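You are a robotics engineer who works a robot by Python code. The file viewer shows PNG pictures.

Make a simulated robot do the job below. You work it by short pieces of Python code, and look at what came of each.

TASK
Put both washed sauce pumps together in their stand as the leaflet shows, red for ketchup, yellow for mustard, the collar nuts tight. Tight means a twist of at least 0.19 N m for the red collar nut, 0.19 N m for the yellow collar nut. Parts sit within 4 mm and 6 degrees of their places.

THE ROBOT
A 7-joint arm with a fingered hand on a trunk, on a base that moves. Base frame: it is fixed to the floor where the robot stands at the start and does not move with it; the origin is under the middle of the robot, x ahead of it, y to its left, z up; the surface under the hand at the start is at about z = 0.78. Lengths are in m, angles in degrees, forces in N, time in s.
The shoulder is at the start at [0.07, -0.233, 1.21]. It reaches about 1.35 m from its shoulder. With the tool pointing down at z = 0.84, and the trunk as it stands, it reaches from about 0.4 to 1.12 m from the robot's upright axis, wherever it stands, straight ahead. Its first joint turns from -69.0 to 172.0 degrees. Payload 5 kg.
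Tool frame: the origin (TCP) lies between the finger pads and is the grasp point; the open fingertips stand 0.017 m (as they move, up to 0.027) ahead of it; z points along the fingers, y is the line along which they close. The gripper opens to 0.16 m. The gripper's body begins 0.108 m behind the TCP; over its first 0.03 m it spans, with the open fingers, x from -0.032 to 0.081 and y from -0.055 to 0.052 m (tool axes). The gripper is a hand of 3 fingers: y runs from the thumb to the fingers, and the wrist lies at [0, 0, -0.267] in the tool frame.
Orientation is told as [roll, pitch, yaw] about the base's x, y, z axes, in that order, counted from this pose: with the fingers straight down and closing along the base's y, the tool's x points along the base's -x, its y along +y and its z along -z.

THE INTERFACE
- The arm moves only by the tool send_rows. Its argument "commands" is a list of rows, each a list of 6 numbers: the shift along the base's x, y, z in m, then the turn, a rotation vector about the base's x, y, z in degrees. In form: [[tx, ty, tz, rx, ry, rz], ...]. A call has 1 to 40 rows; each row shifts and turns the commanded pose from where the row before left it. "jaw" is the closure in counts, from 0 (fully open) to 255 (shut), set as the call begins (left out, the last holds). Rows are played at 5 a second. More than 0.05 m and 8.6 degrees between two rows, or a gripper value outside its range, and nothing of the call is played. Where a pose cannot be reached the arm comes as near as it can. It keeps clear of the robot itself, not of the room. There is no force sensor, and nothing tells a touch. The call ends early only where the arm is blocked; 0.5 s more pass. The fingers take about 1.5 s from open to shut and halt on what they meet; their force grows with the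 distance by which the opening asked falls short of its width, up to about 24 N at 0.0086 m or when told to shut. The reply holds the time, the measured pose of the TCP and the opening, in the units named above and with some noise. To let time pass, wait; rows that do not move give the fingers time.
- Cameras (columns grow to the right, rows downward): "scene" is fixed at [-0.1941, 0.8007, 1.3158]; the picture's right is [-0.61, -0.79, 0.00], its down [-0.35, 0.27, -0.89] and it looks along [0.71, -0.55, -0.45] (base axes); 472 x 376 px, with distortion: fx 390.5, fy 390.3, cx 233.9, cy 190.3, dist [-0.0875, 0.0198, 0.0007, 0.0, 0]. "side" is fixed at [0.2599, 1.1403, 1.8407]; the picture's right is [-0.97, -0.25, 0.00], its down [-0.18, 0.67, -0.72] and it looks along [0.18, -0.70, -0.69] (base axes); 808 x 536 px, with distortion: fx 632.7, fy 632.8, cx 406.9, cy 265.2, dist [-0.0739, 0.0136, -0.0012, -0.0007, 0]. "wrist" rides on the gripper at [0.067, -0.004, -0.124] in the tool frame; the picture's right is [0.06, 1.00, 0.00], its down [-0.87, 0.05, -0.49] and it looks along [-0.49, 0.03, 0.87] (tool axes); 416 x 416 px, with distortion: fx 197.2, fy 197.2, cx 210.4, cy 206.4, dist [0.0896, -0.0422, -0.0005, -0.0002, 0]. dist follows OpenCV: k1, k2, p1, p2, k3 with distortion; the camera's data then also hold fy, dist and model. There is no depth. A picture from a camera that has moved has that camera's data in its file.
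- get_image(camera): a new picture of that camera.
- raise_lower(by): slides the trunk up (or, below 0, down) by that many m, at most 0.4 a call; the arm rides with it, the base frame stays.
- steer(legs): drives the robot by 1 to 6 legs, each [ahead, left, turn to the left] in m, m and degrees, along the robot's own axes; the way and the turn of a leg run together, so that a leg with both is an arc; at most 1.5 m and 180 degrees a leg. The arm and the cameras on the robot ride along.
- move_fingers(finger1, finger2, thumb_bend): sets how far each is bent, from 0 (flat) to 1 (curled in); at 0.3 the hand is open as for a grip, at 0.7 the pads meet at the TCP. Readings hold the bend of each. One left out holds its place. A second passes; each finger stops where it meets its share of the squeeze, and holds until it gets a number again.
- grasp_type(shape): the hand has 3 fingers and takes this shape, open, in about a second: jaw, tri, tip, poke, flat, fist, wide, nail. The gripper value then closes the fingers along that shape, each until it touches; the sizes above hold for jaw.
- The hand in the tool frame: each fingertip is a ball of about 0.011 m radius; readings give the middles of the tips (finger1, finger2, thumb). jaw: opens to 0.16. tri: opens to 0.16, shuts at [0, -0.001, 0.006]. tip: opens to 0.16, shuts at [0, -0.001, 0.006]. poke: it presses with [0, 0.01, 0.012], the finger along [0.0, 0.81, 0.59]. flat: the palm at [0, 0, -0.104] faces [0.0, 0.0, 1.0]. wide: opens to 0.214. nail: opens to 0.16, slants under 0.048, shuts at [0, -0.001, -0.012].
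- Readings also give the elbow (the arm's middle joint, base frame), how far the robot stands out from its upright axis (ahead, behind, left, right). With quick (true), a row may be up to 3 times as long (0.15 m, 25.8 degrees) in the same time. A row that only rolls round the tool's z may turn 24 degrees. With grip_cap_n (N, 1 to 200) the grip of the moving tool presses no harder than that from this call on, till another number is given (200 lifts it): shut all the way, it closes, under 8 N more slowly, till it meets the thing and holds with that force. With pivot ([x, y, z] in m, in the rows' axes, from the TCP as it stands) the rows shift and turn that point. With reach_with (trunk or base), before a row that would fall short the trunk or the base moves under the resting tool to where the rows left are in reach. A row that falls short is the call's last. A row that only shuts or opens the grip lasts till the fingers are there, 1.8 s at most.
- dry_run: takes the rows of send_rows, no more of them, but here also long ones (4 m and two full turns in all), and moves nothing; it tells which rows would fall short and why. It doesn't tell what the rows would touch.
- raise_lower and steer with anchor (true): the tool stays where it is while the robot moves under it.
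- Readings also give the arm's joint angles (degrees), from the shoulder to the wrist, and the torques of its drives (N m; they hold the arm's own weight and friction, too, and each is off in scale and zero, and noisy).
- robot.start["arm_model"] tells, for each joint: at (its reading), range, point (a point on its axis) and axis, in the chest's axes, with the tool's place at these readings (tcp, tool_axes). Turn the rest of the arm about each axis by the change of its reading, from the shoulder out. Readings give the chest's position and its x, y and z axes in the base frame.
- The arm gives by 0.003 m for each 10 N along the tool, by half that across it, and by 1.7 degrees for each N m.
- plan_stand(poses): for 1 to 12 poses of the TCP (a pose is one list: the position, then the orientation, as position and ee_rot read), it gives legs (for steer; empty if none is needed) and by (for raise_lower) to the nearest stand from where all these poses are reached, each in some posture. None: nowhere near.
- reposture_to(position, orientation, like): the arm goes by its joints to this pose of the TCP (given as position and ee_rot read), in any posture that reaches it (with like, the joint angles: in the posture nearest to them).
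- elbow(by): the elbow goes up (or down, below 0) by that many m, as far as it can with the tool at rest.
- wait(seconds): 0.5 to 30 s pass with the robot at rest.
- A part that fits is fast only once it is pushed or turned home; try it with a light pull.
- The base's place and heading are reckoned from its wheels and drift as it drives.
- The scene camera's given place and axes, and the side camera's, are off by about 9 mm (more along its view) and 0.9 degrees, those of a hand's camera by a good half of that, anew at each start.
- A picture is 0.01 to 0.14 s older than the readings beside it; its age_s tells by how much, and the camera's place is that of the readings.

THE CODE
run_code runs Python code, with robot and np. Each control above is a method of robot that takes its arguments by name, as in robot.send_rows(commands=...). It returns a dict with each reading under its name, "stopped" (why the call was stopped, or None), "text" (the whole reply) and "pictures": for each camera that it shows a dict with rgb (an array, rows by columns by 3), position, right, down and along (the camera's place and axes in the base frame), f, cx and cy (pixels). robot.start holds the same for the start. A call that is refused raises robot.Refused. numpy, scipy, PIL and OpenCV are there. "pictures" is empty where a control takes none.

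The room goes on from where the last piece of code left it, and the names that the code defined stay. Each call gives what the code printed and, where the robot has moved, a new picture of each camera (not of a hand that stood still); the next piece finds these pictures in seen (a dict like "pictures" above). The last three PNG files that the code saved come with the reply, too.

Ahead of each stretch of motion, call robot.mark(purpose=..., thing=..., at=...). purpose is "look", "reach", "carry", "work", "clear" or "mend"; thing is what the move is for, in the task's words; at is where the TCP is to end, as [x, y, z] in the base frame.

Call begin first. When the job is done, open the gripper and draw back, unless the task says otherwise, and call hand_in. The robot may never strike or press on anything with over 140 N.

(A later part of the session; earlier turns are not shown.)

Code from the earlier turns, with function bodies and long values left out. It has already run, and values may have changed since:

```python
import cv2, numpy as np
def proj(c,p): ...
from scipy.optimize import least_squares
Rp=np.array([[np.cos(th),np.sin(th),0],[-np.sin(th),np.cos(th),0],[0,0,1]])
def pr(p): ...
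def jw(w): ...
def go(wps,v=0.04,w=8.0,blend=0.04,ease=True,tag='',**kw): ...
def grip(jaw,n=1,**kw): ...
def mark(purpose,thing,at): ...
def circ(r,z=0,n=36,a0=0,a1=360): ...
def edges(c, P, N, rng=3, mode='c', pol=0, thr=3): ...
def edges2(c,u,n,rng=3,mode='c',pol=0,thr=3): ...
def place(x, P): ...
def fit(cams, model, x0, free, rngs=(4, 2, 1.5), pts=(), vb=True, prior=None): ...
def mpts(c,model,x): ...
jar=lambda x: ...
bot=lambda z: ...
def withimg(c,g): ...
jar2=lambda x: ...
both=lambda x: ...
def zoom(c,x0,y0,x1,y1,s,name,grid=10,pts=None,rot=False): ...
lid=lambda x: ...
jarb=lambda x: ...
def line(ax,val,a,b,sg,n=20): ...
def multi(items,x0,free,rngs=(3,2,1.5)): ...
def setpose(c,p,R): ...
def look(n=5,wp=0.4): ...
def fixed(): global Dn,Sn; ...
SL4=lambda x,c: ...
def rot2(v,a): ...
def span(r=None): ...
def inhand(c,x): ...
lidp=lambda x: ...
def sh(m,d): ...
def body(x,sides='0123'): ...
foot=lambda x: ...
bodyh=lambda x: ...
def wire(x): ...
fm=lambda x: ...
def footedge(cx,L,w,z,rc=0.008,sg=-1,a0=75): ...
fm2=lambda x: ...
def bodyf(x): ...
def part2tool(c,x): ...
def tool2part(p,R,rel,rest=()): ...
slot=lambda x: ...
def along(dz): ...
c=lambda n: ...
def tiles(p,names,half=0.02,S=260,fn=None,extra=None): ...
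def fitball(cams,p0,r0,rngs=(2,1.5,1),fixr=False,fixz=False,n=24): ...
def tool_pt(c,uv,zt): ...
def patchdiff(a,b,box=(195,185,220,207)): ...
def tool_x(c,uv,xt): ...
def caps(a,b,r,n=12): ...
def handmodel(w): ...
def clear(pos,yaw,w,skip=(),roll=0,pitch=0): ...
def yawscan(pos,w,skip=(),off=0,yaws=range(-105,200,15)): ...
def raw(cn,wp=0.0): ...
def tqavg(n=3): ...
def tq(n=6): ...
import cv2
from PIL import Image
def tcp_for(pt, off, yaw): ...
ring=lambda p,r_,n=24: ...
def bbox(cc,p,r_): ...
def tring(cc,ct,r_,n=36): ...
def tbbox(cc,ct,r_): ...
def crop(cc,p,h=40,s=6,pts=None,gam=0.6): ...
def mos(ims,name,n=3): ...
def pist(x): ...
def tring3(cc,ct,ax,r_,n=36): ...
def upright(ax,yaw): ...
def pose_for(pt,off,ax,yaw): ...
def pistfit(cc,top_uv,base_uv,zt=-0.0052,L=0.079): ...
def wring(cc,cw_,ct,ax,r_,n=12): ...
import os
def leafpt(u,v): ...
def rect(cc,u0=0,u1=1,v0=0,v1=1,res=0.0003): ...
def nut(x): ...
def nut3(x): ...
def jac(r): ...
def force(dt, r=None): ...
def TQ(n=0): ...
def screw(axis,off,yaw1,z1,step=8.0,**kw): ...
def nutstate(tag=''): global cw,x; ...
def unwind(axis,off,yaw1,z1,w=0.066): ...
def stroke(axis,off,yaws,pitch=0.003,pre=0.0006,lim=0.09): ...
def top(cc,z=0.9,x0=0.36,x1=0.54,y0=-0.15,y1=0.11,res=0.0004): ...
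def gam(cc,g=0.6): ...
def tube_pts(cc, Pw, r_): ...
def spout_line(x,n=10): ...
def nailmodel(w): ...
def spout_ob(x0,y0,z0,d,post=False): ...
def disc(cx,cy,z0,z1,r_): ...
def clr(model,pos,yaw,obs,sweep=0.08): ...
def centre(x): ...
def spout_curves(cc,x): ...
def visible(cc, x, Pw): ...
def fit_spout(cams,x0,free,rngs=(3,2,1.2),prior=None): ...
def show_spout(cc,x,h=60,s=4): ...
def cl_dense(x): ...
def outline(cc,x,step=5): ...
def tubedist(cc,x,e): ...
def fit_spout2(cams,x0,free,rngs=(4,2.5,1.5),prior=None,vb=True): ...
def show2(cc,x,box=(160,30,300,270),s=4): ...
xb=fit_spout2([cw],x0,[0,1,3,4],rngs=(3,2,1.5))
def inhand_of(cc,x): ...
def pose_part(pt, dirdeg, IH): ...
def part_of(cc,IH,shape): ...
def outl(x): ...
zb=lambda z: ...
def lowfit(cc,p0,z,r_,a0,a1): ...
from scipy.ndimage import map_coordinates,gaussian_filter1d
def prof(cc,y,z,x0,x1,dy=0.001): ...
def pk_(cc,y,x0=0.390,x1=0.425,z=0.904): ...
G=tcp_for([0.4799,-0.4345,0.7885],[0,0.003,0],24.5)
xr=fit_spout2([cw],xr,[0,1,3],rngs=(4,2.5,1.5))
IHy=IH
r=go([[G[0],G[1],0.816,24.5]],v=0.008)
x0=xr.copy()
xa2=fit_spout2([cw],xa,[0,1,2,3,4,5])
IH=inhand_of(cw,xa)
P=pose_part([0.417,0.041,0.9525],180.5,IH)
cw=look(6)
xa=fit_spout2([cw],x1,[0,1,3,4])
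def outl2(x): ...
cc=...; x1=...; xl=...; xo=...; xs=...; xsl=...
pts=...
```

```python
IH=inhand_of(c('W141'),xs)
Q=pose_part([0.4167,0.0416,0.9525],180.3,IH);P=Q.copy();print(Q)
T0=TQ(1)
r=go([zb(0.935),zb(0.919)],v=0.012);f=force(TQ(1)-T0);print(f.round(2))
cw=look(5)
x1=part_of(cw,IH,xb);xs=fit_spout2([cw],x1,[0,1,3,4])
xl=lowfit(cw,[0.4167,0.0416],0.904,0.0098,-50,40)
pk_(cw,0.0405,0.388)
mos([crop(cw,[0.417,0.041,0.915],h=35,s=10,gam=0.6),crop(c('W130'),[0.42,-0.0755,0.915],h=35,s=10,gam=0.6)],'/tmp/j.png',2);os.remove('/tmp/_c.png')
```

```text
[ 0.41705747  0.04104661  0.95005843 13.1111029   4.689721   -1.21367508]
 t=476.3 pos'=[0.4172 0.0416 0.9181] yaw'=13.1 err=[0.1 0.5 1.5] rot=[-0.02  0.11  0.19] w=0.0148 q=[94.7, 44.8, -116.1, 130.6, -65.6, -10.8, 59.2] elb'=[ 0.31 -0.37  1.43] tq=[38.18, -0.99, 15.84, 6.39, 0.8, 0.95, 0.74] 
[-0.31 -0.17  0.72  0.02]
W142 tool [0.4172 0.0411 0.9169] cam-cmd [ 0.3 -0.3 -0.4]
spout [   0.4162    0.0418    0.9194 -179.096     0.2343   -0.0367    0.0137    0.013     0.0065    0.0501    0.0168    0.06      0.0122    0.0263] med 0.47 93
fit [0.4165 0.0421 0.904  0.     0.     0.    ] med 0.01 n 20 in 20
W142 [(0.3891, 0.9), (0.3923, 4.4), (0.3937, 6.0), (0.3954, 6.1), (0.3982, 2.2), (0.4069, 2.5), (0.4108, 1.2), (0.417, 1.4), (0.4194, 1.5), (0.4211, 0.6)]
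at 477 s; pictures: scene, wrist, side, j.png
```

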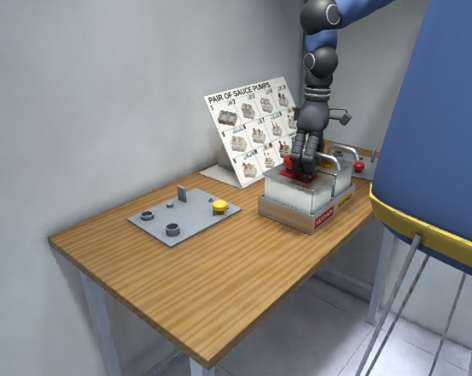

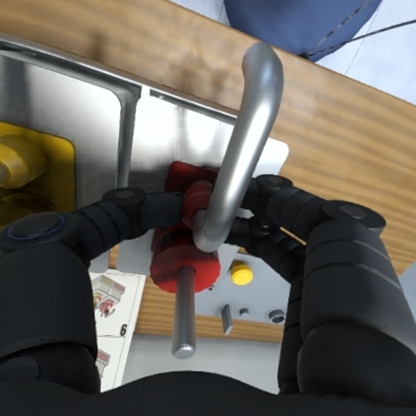

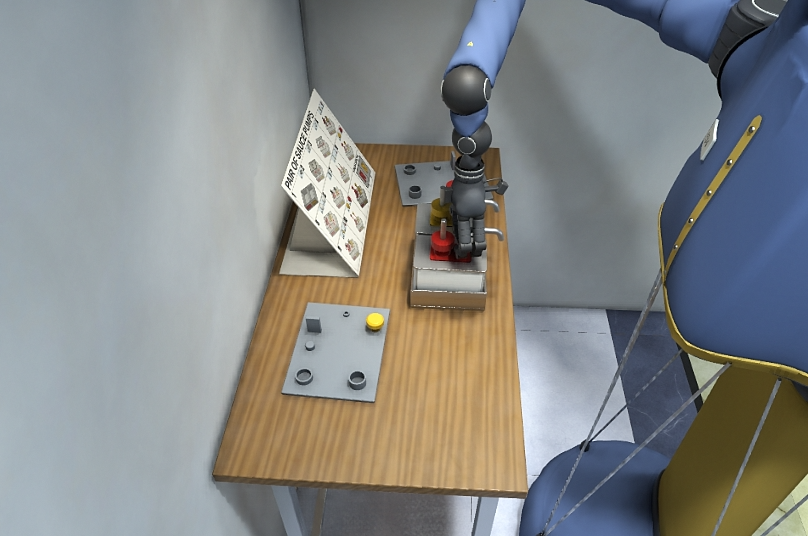

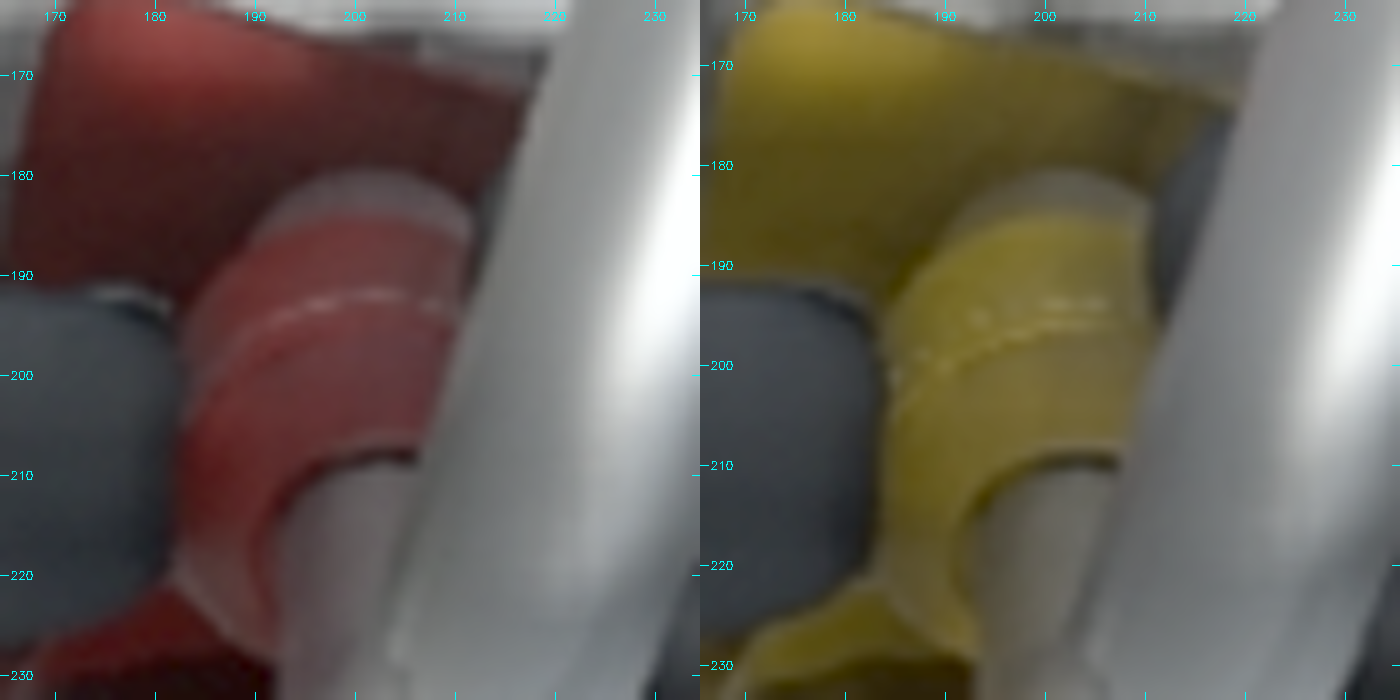

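```python
mark('work','red spout',zb(0.905))
r=go([zb(0.913)],v=0.006,grip_cap_n=24);f=force(TQ(1)-T0);print(f.round(2), r['fingertips'])
if f[2]>-6:
    r=go([zb(0.904)],v=0.006);f=force(TQ(1)-T0);print(f.round(2), r['fingertips'])
cw=look(5,wp=0)
x1=part_of(cw,IH,xb);xs=fit_spout2([cw],x1,[0,1,3,4])
pk_(cw,0.0405,0.388)
mos([crop(cw,[0.417,0.041,0.915],h=35,s=10,gam=0.6),crop(c('W132'),[0.42,-0.0755,0.915],h=35,s=10,gam=0.6)],'/tmp/k.png',2);os.remove('/tmp/_c.png')
```

```text
t=477.4 pos'=[0.4182 0.0435 0.9116] yaw'=13.1 err=[1.1 2.5 1. ] rot=[-0.02  0.11  0.19] w=0.0149 q=[94.2, 44.6, -116.2, 130.1, -65.4, -11.2, 58.9] elb'=[ 0.31 -0.37  1.43] tq=[38.99, -0.13, 16.85, 6.29, 0.84, 0.62, 0.81] 
[ 0.22 -0.28  1.03 -0.03] [[0.0155, 0.0165, -0.0108], [-0.015, 0.0163, -0.0126], [0.0003, -0.0201, -0.0137]]
 t=479.1 pos'=[0.4173 0.0414 0.9045] yaw'=13.1 err=[0.2 0.4 2.9] rot=[0.3  0.08 0.1 ] w=0.0145 q=[93.8, 44.5, -117.1, 129.6, -64.3, -11.8, 58.2] elb'=[ 0.31 -0.37  1.42] tq=[36.72, -0.46, 14.68, 5.43, 0.64, 0.69, 0.82] 
[ 0.97 -0.47 -4.51  0.02] [[0.0148, 0.0164, -0.012], [-0.015, 0.0163, -0.0126], [0.0003, -0.0214, -0.0145]]
W143 tool [0.4181 0.0416 0.9038] cam-cmd [1.9 0.7 1.6]
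spout [   0.4179    0.0425    0.9063 -179.1165   -0.703    -0.0964    0.0137    0.013     0.0065    0.0501    0.0168    0.06      0.0122    0.0263] med 0.42 85
W143 [(0.3896, 1.1), (0.3917, 3.7), (0.3937, 5.0), (0.3952, 6.4), (0.3968, 2.5), (0.3996, 2.7), (0.4059, 1.3), (0.412, 2.3), (0.4132, 1.6), (0.4152, 0.7), (0.4162, 0.7)]
at 481 s; pictures: scene, wrist, side, k.png
```

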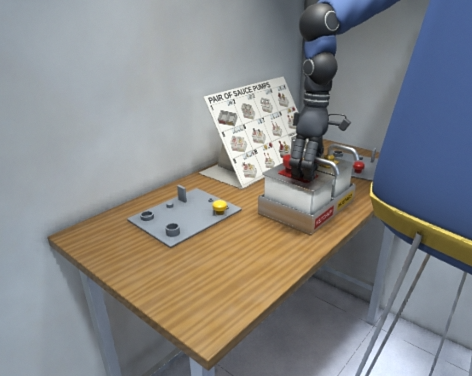

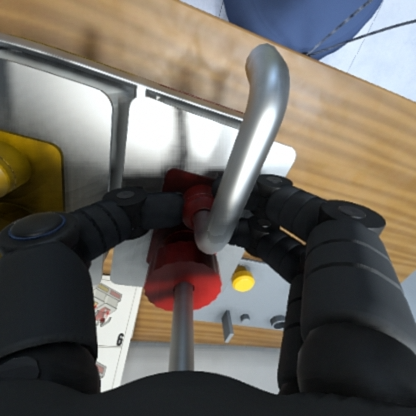

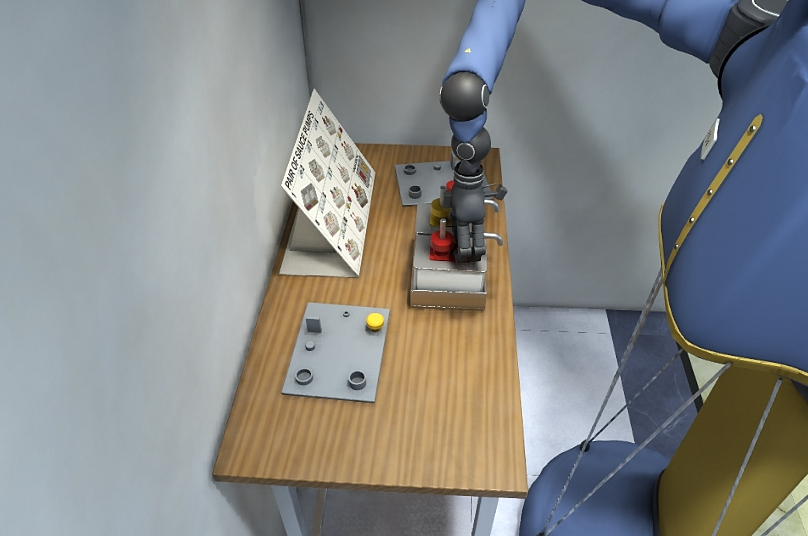

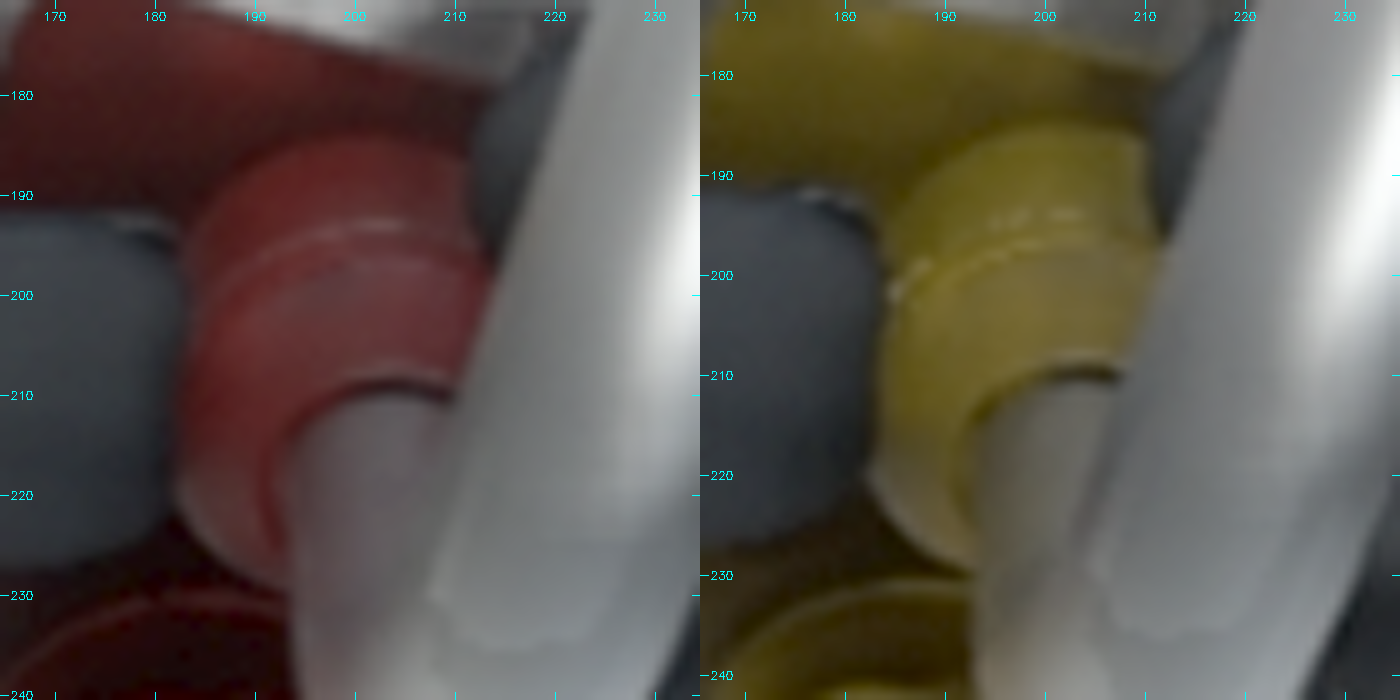

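```python
r=go([zb(0.8975)],v=0.005);f=force(TQ(1)-T0);print(f.round(2), r['fingertips'])
cw=look(5,wp=0)
x1=part_of(cw,IH,xb);xs=fit_spout2([cw],x1,[0,1,3,4])
pk_(cw,0.0405,0.388)
mos([crop(cw,[0.417,0.041,0.915],h=35,s=10,gam=0.6),crop(c('W133'),[0.42,-0.0755,0.915],h=35,s=10,gam=0.6)],'/tmp/l.png',2);os.remove('/tmp/_c.png')
```

```text
t=481.5 pos'=[0.4188 0.042  0.9037] yaw'=13.1 err=[1.8 1.  8.6] rot=[0.2  0.06 0.09] w=0.0159 q=[93.7, 44.4, -117.1, 129.5, -64.3, -11.9, 58.0] elb'=[ 0.31 -0.37  1.42] tq=[31.13, -0.26, 10.24, 3.51, 0.76, 0.34, 0.8] 
[  2.03   0.74 -17.83   0.02] [[0.0148, 0.0164, -0.012], [-0.0147, 0.0163, -0.0126], [0.0003, -0.0214, -0.0145]]
W144 tool [0.419  0.0422 0.9027] cam-cmd [2.2 1.3 6.5]
spout [   0.418     0.0436    0.9051 -179.9521   -1.3551   -0.0784    0.0137    0.013     0.0065    0.0501    0.0168    0.06      0.0122    0.0263] med 0.41 83
W144 [(0.3884, 1.6), (0.3904, 1.5), (0.3922, 2.7), (0.3943, 4.4), (0.3958, 5.3), (0.3974, 3.8), (0.4005, 4.0), (0.4067, 1.2), (0.4101, 0.5), (0.4132, 2.2), (0.4144, 1.7), (0.4171, 0.7)]
at 482 s; pictures: scene, wrist, side, l.png
```

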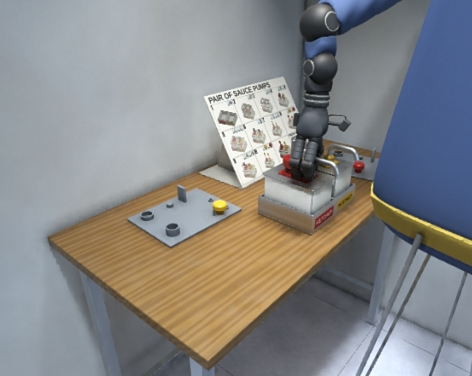

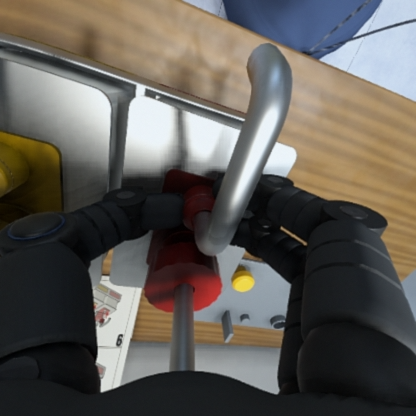

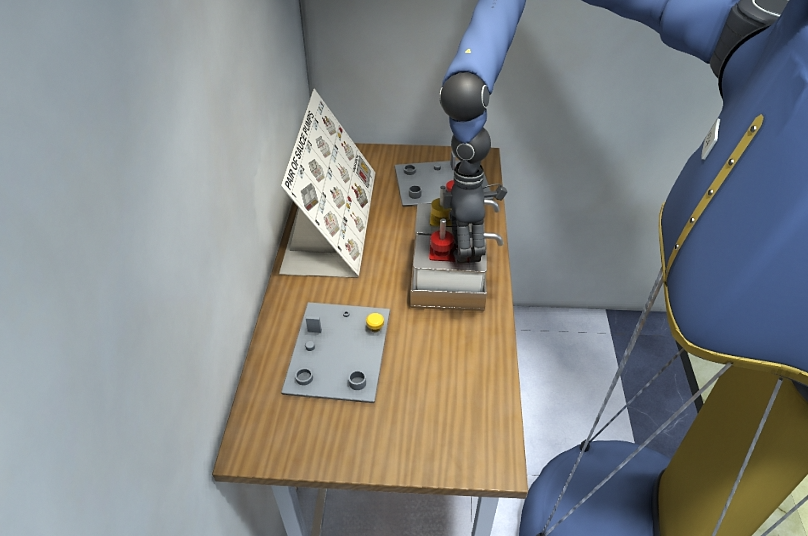

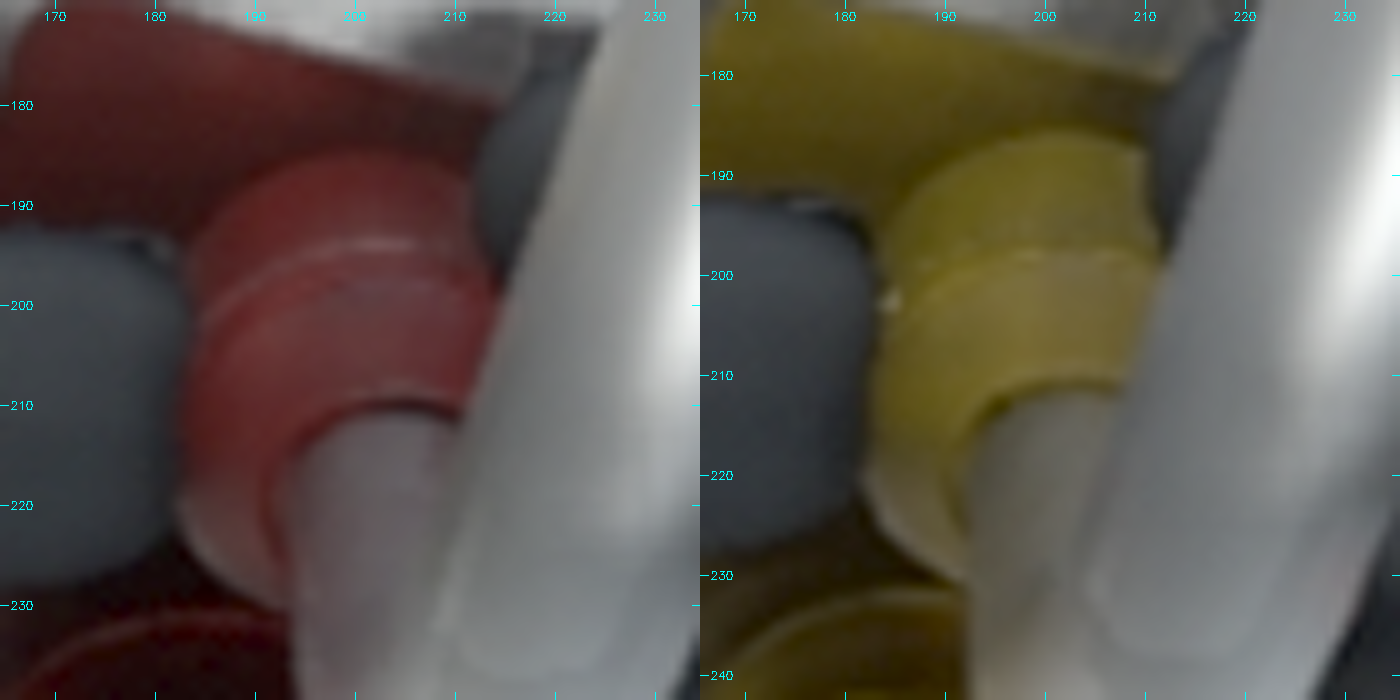

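```python
def line_on(cc,pa,pb,z,rng=0.003,n=14):
    # edge near the table-frame segment pa-pb on plane z; returns (angle deg, offset of the middle)
    pa=np.array(pa);pb=np.array(pb);d=(pb-pa)/np.linalg.norm(pb-pa);nn=np.array([-d[1],d[0]])
    ss=np.arange(-rng,rng,0.00005);out=[]
    for t in np.linspace(0,1,n):
        p=pa+(pb-pa)*t;Pw=np.c_[p+ss[:,None]*nn,np.full(len(ss),z)]@Rp
        u=proj(cc,Pw);col=np.stack([map_coordinates(cc['rgb'][...,k].astype(float),[u[:,1],u[:,0]],order=3) for k in range(3)],1)
        sat=(col[:,0]-col[:,2])
        g=np.abs(gaussian_filter1d(sat,6,order=1));i=np.argmax(g);out.append((t*np.linalg.norm(pb-pa),ss[i]))
    o=np.array(out);s=least_squares(lambda y:(y[0]+y[1]*(o[:,0]-o[:,0].mean())-o[:,1])*1e4,[0,0],loss='cauchy')
    return round(np.degrees(np.arctan(s.x[1])),2),round(s.x[0]*1000,2),round(np.median(abs(s.fun))/10,2)
def topv(cc,xc,yc,z=0.904,h=0.05,res=0.00015):
    Y,Xg=np.meshgrid(np.arange(yc+h,yc-h,-res),np.arange(xc+h,xc-h,-res))
    q=proj(cc,np.c_[Xg.ravel(),Y.ravel(),np.full(Xg.size,z)]@Rp).reshape(*Xg.shape,2).astype(np.float32)
    im=cv2.remap(cc['rgb'],q[...,0],q[...,1],cv2.INTER_CUBIC);im=np.clip((im/255.)**0.6*255,0,255).astype(np.uint8)[:666,:666]
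    for xx in np.arange(np.ceil((xc-h)*100+.01)/100,xc+h,0.01): im[min(int((xc+h-xx)/res),665),::8]=(0,255,0)
    for yy in np.arange(np.ceil((yc-h)*100+.01)/100,yc+h,0.01): im[::8,min(int((yc+h-yy)/res),665)]=(0,255,0)
    return np.ascontiguousarray(im)
mos([topv(c(n),0.44,-0.08) for n in ['W129','W137','W141']]+[topv(c(n),0.44,0.04) for n in ['W141','W142','W144']],'/tmp/m.png',3)
```

```text
at 482 s; pictures: m.png
```

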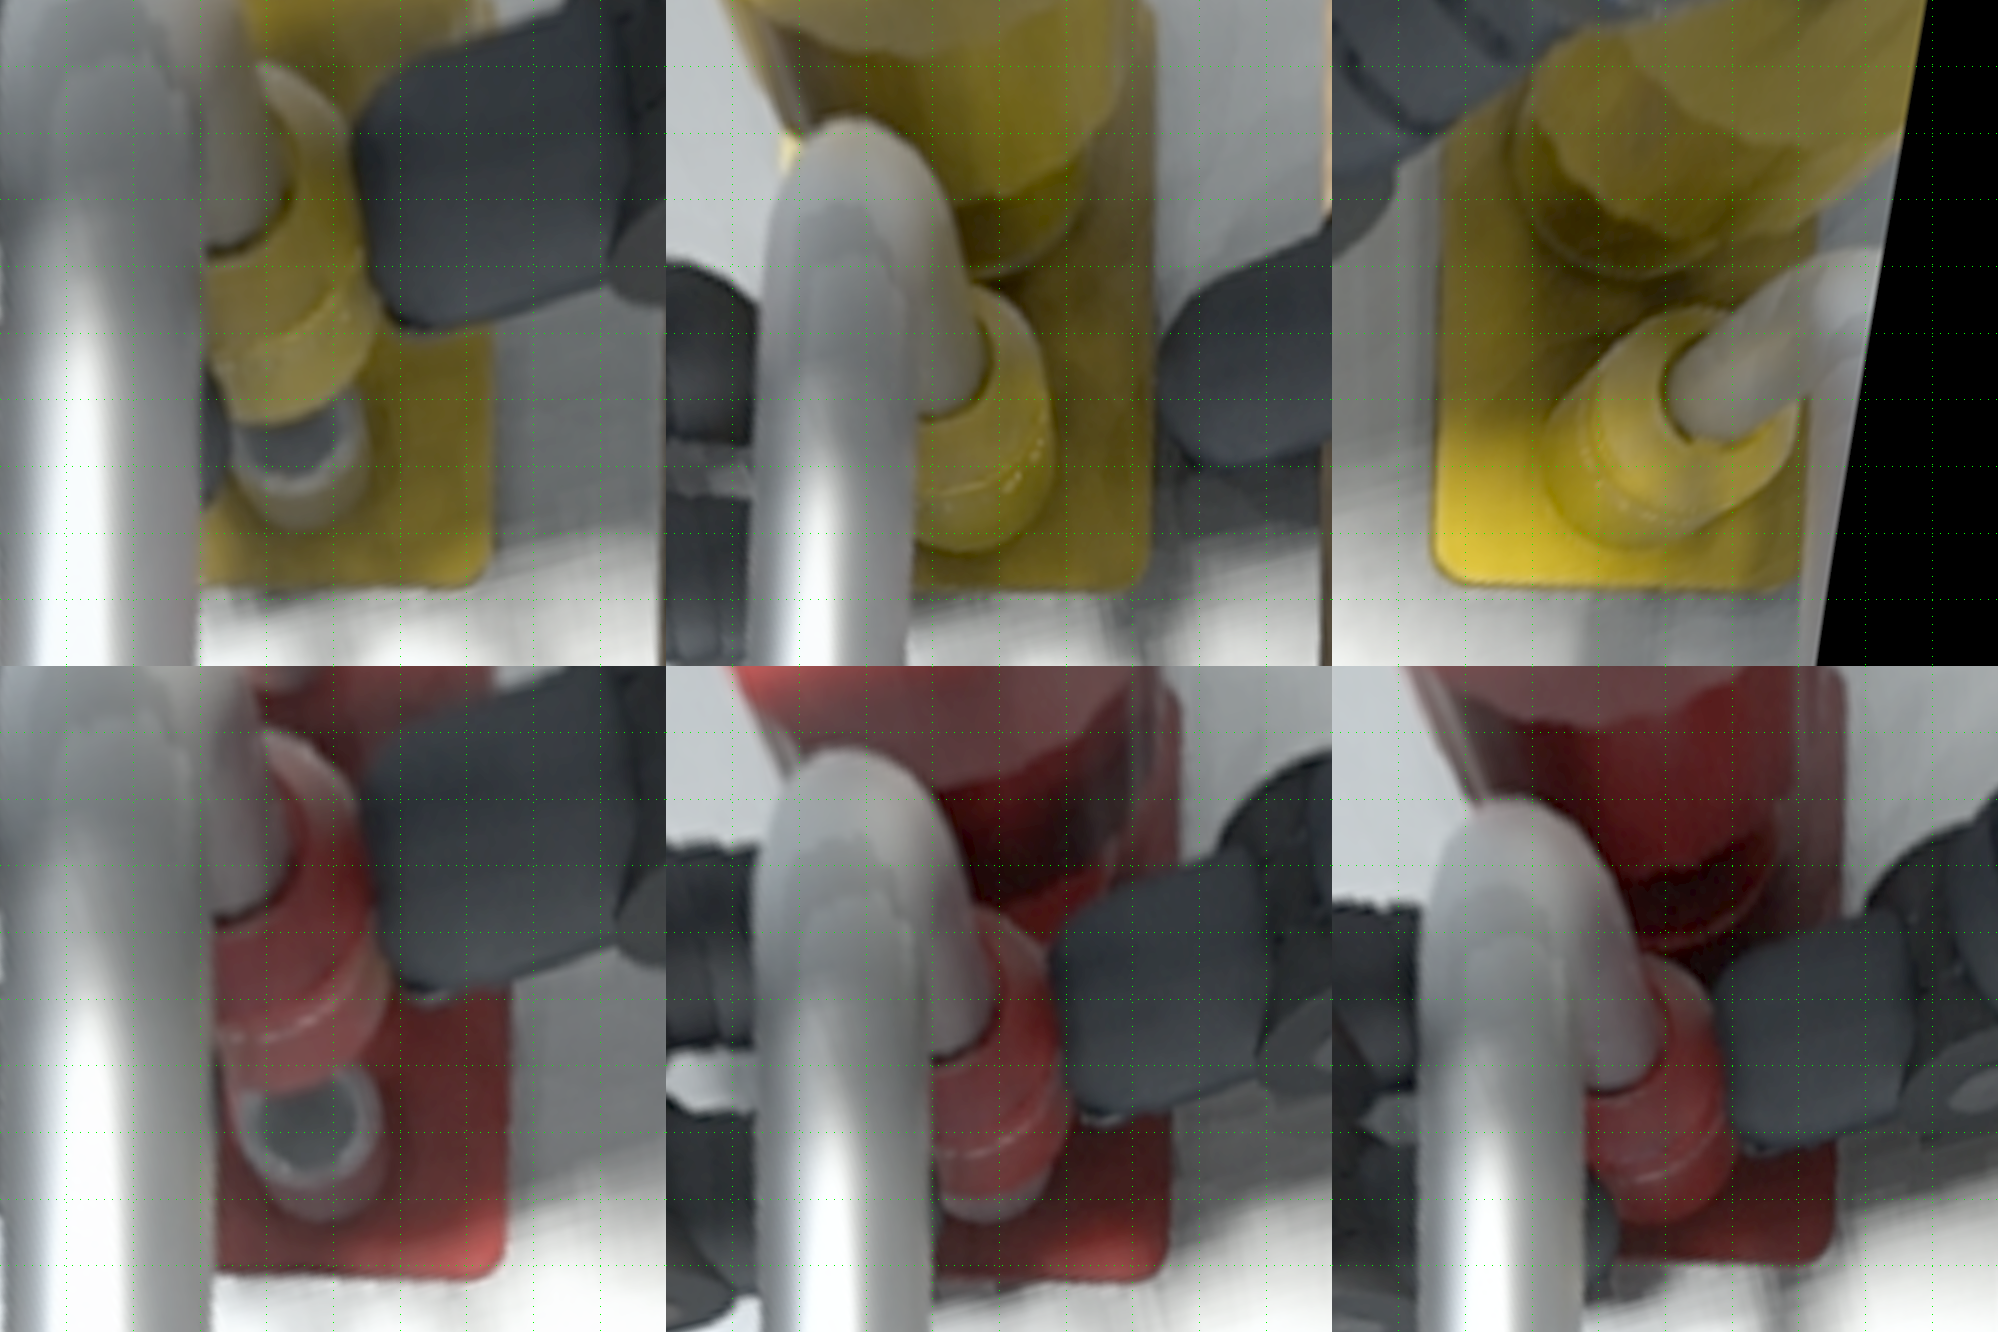

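```python
a=zb(0.9062);a[3]+=2.0
r=go([a],v=0.005);f=force(TQ(2)-T0);print(f.round(2), r['fingertips'])
cw=look(6,wp=0.2)
x1=part_of(cw,IH,xb);xs=fit_spout2([cw],x1,[0,1,3,4]);xs0=fit_spout2([cw],np.r_[xs[:4],0,xs[5:]],[0,1,3])
for n in ['W142','W143','W144',cw['name']]:
    cc=c(n)
    def flang(cc):
        a=line_on(cc,[0.405,0.0145],[0.414,0.0145],0.904,n=8);b=line_on(cc,[0.455,0.0135],[0.478,0.0135],0.904,n=10)
        return a[1],b[1],round(np.degrees(np.arctan2(b[1]-1-a[1],57)),2)
    print(n,flang(cc))
mos([topv(c(n),0.44,0.04) for n in ['W143','W144',cw['name']]],'/tmp/n.png',3)
```

```text
t=483.2 pos'=[0.4181 0.0409 0.904 ] yaw'=15.1 err=[ 1.  -0.2  0.2] rot=[ 0.17  0.16 -0.51] w=0.0147 q=[93.8, 44.5, -117.0, 129.7, -64.5, -11.8, 56.8] elb'=[ 0.31 -0.37  1.42] tq=[38.44, -0.77, 15.17, 7.23, 0.35, 1.11, 0.74] 
[-0.96 -1.24  0.62  0.05] [[0.0148, 0.0172, -0.0114], [-0.0146, 0.0172, -0.0116], [-0.0004, -0.02, -0.0139]]
W145 tool [0.4178 0.0407 0.9037] cam-cmd [ 0.9 -0.7 -0.3]
spout [   0.4172    0.0424    0.9062 -178.3647   -0.5358   -0.094     0.0137    0.013     0.0065    0.0501    0.0168    0.06      0.0122    0.0263] med 0.44 81
spout [   0.4173    0.0421    0.9062 -178.1966    0.       -0.094     0.0137    0.013     0.0065    0.0501    0.0168    0.06      0.0122    0.0263] med 0.39 77
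W142 (np.float64(-0.22), np.float64(-0.53), np.float64(-1.32))
W143 (np.float64(-0.49), np.float64(-0.96), np.float64(-1.48))
W144 (np.float64(0.25), np.float64(-0.31), np.float64(-1.57))
W145 (np.float64(-1.34), np.float64(-0.78), np.float64(-0.44))
at 484 s; pictures: scene, wrist, side, n.png
```

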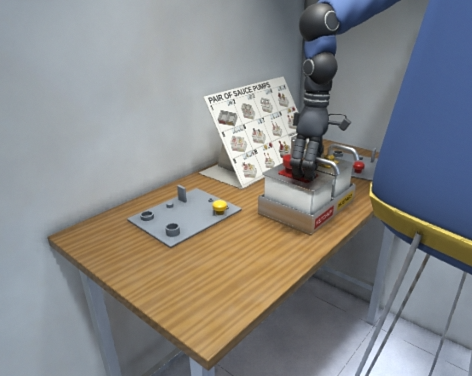

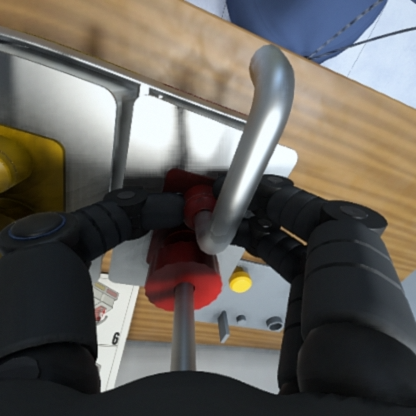

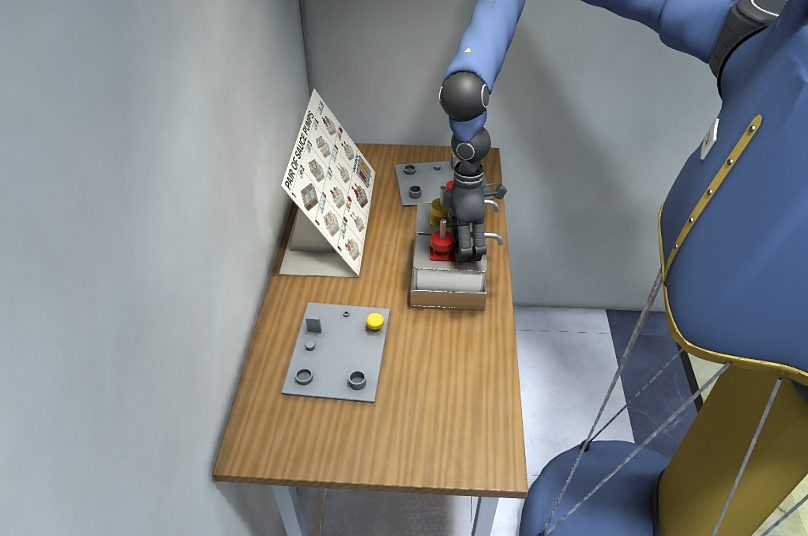

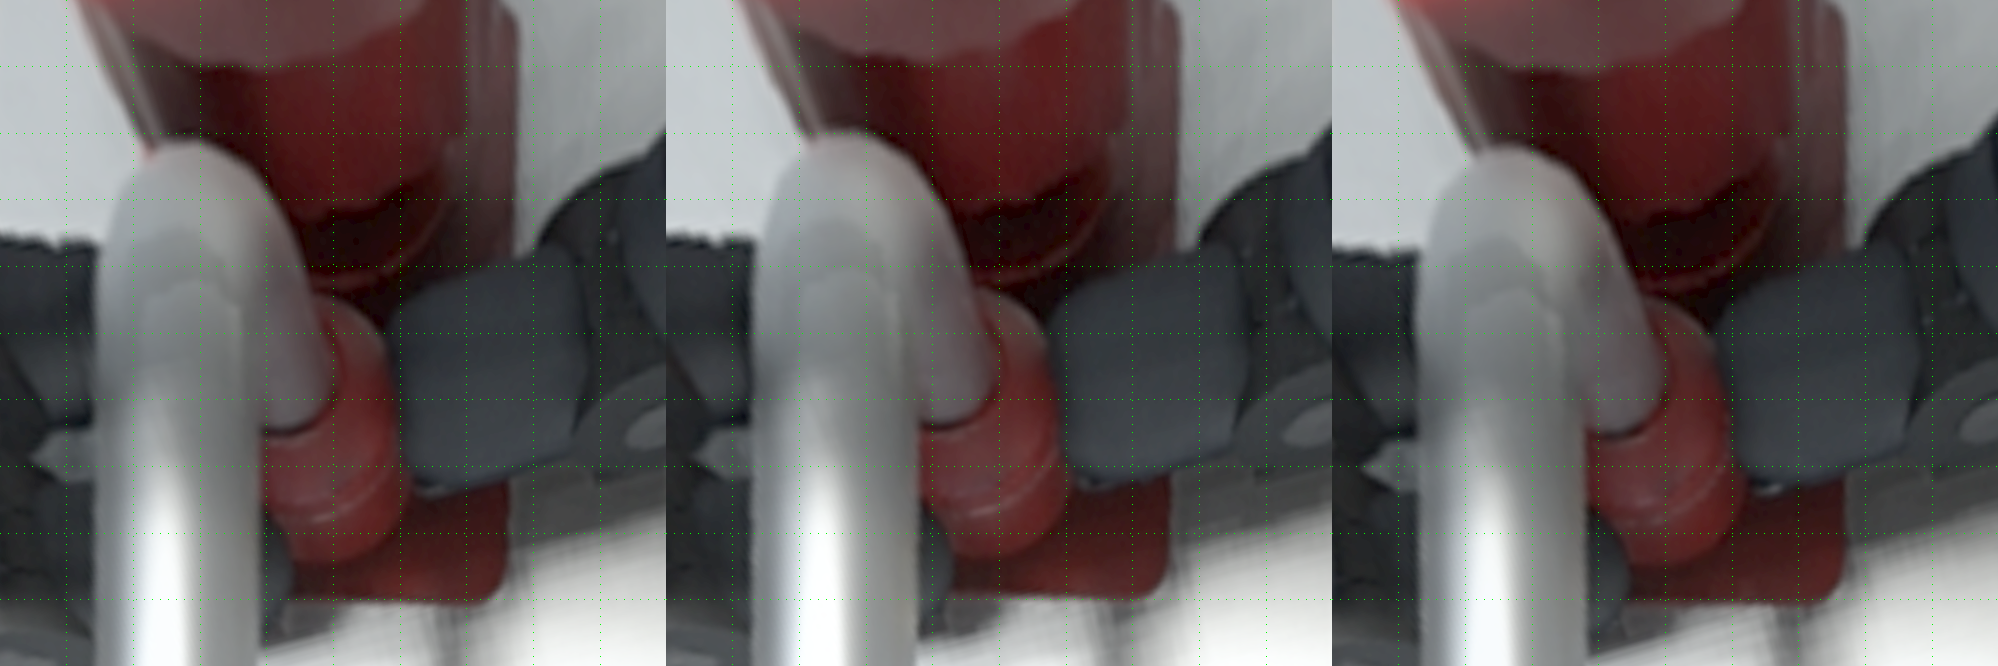

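```python
a=zb(0.9125);a[3]+=2.0
r=go([a],v=0.005);f=force(TQ(1)-T0);print(f.round(2), r['fingertips'])
cw=look(8,wp=0.1)
pk_(c('W145'),0.0405,0.388);pk_(cw,0.0405,0.388)
A=c('W145')['rgb'].astype(np.float32);B=cw['rgb'].astype(np.float32)
def g8(x): return np.clip((x/255)**0.6*255,0,255).astype(np.uint8)
D=np.stack([cv2.cvtColor(g8(A),cv2.COLOR_RGB2GRAY),cv2.cvtColor(g8(B),cv2.COLOR_RGB2GRAY),cv2.cvtColor(g8(B),cv2.COLOR_RGB2GRAY)],2)
sub=lambda x:cv2.resize(x[30:390,120:320],None,fx=3.4,fy=3.4,interpolation=cv2.INTER_CUBIC)
Image.fromarray(np.hstack([sub(g8(A)),sub(g8(B)),sub(D)])).save('/tmp/o.png')
```

```text
t=485.4 pos'=[0.4169 0.0425 0.9087] yaw'=15.1 err=[-0.2  1.5 -1.4] rot=[-0.05  0.21 -0.21] w=0.014 q=[94.2, 44.4, -116.7, 130.0, -65.1, -11.3, 57.3] elb'=[ 0.31 -0.36  1.43] tq=[41.37, -1.15, 17.82, 7.33, 0.8, 0.95, 0.75] 
[-0.02 -0.26  5.48  0.07] [[0.0148, 0.0172, -0.0114], [-0.015, 0.0168, -0.011], [-0.0004, -0.02, -0.0139]]
W146 tool [0.4175 0.0416 0.9088] cam-cmd [ 1.2 -0.2 -1.5]
W145 [(0.391, 4.1), (0.393, 5.6), (0.3945, 7.4), (0.3962, 1.0), (0.3995, 2.1), (0.4053, 1.1), (0.4114, 1.3), (0.4127, 0.5), (0.4143, 0.6), (0.4155, 0.9)]
W146 [(0.3885, 2.0), (0.3912, 3.4), (0.3928, 5.4), (0.3949, 6.1), (0.3968, 1.9), (0.4019, 2.7), (0.4074, 1.7), (0.4148, 1.8), (0.4161, 0.7), (0.4169, 0.9)]
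at 486 s; pictures: scene, wrist, side
```

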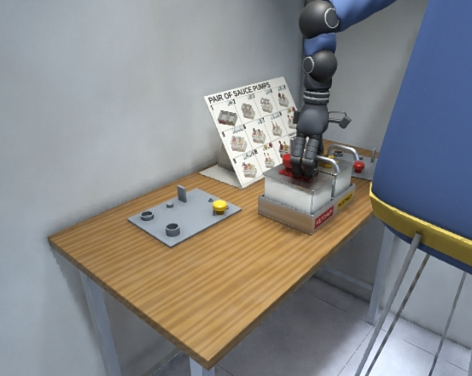

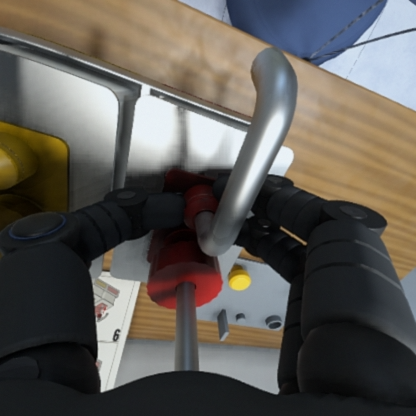

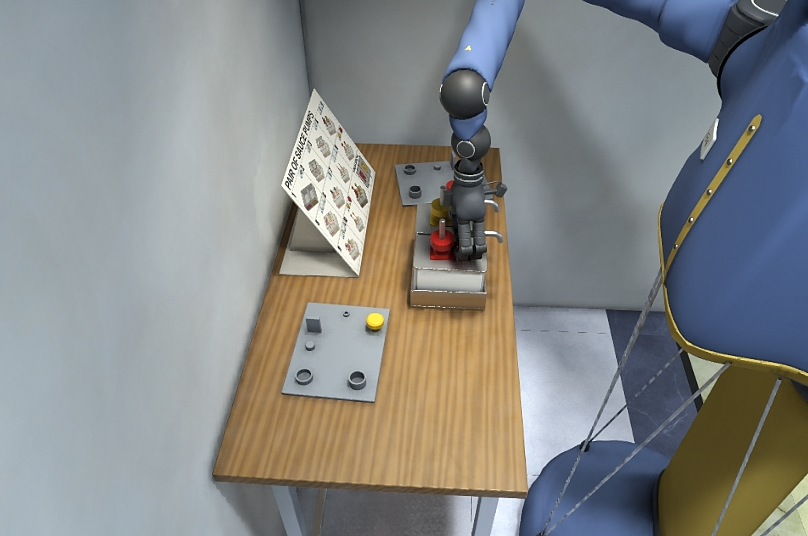

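View /tmp/o.png

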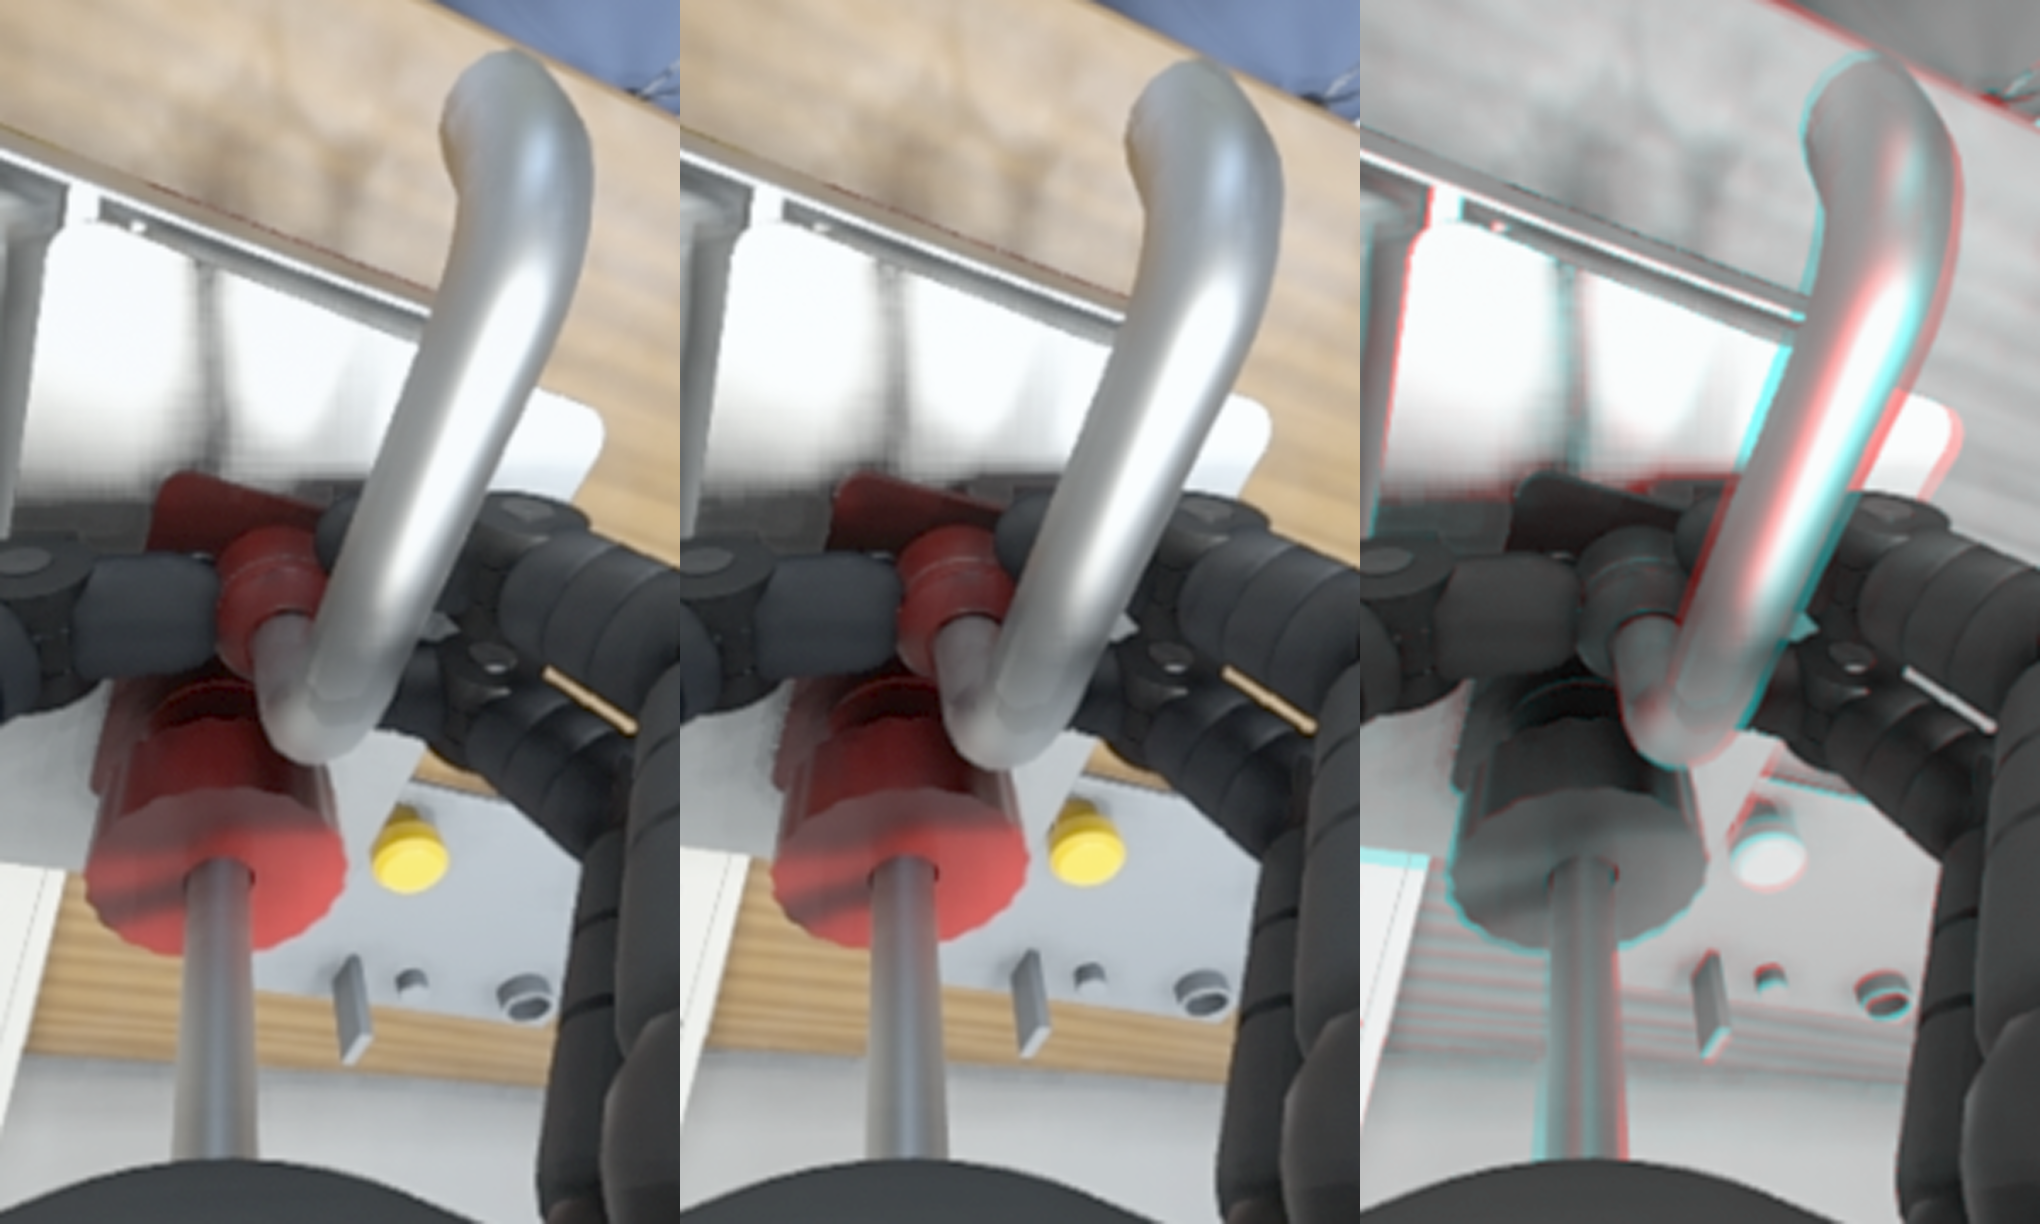

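```python
a=zb(0.9045);a[3]+=1.5
r=go([a],v=0.005);f=force(TQ()-T0);print(f.round(2))
mark('clear','red spout',[0.417,0.041,1.03])
grip(jw(0.043),1)
cw=look(5)
xs0=fit_spout2([cw],np.r_[0.4173,0.0421,0.9062,181.3,0,0,xb[6:]],[0,1,3]);print(flang(cw))
ims=[crop(c(n),[0.600,0.171,0.805],h=22,s=15,gam=0.8) for n in ['W73','W74','W75','W95','W96','W126','W141','W142','W145']]
mos(ims,'/tmp/p.png',3);os.remove('/tmp/_c.png')
for n in ['W73','W74','W75','W95','W96','W126','W141','W142','W145']: print(n,pr(c(n)['position']).round(3))
```

```text
t=487.0 pos'=[0.417  0.04   0.9041] yaw'=14.6 err=[-0.1 -1.1  2. ] rot=[ 0.23 -0.03  0.19] w=0.0144 q=[93.5, 44.6, -116.7, 129.7, -64.6, -11.8, 56.7] elb'=[ 0.31 -0.37  1.42] tq=[36.61, -0.58, 14.26, 5.8, 0.52, 0.83, 0.83] 
[-0.04 -0.57 -4.19 -0.03]
grip t=488.3 pos'=[0.4177 0.0415 0.9046] yaw'=14.6 err=[0.6 0.4 2.5] rot=[-0.07 -0.11 -0.21] w=0.0462 q=[93.5, 44.4, -116.7, 129.8, -64.8, -12.1, 57.4] elb'=[ 0.31 -0.37  1.42] tq=[36.34, 0.13, 13.25, 5.35, 0.03, 0.69, 0.82] 
   tips [[0.0148, 0.0319, -0.0117], [-0.0151, 0.0319, -0.0113], [-0.0011, -0.0358, -0.0136]] [0.64, 0.63, 0.43]
W147 tool [0.4174 0.0412 0.9033] cam-cmd [ 0.5 -0.1  1.5]
spout [  0.4171   0.0417   0.9062 180.5835   0.       0.       0.0137   0.013    0.0065   0.0501   0.0168   0.06     0.0122   0.0263] med 0.38 95
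(np.float64(-1.74), np.float64(-0.51), np.float64(0.23))
W73 [0.677 0.3   1.063]
W74 [0.688 0.301 0.992]
W75 [0.688 0.3   1.026]
W95 [0.741 0.199 0.938]
W96 [0.741 0.197 0.968]
W126 [0.746 0.166 0.99 ]
W141 [0.352 0.015 1.075]
W142 [0.35  0.018 1.042]
W145 [0.352 0.015 1.029]
at 489 s; pictures: scene, wrist, side, p.png
```

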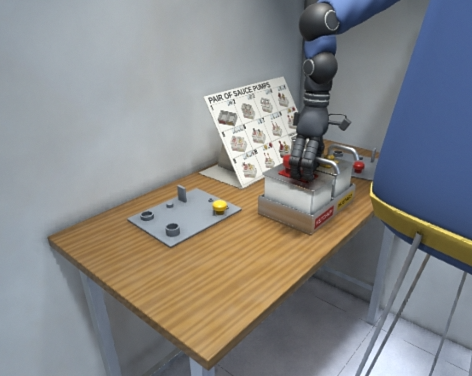

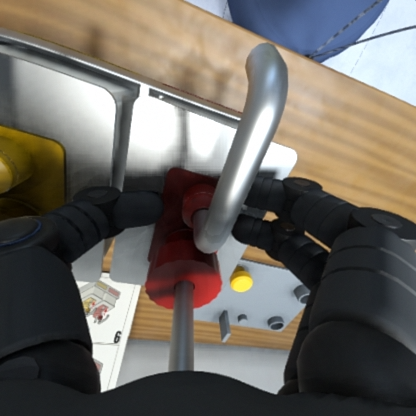

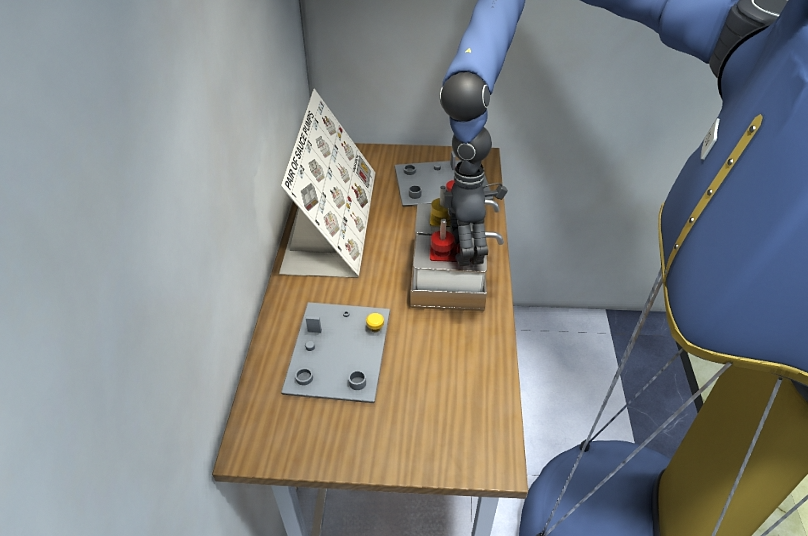

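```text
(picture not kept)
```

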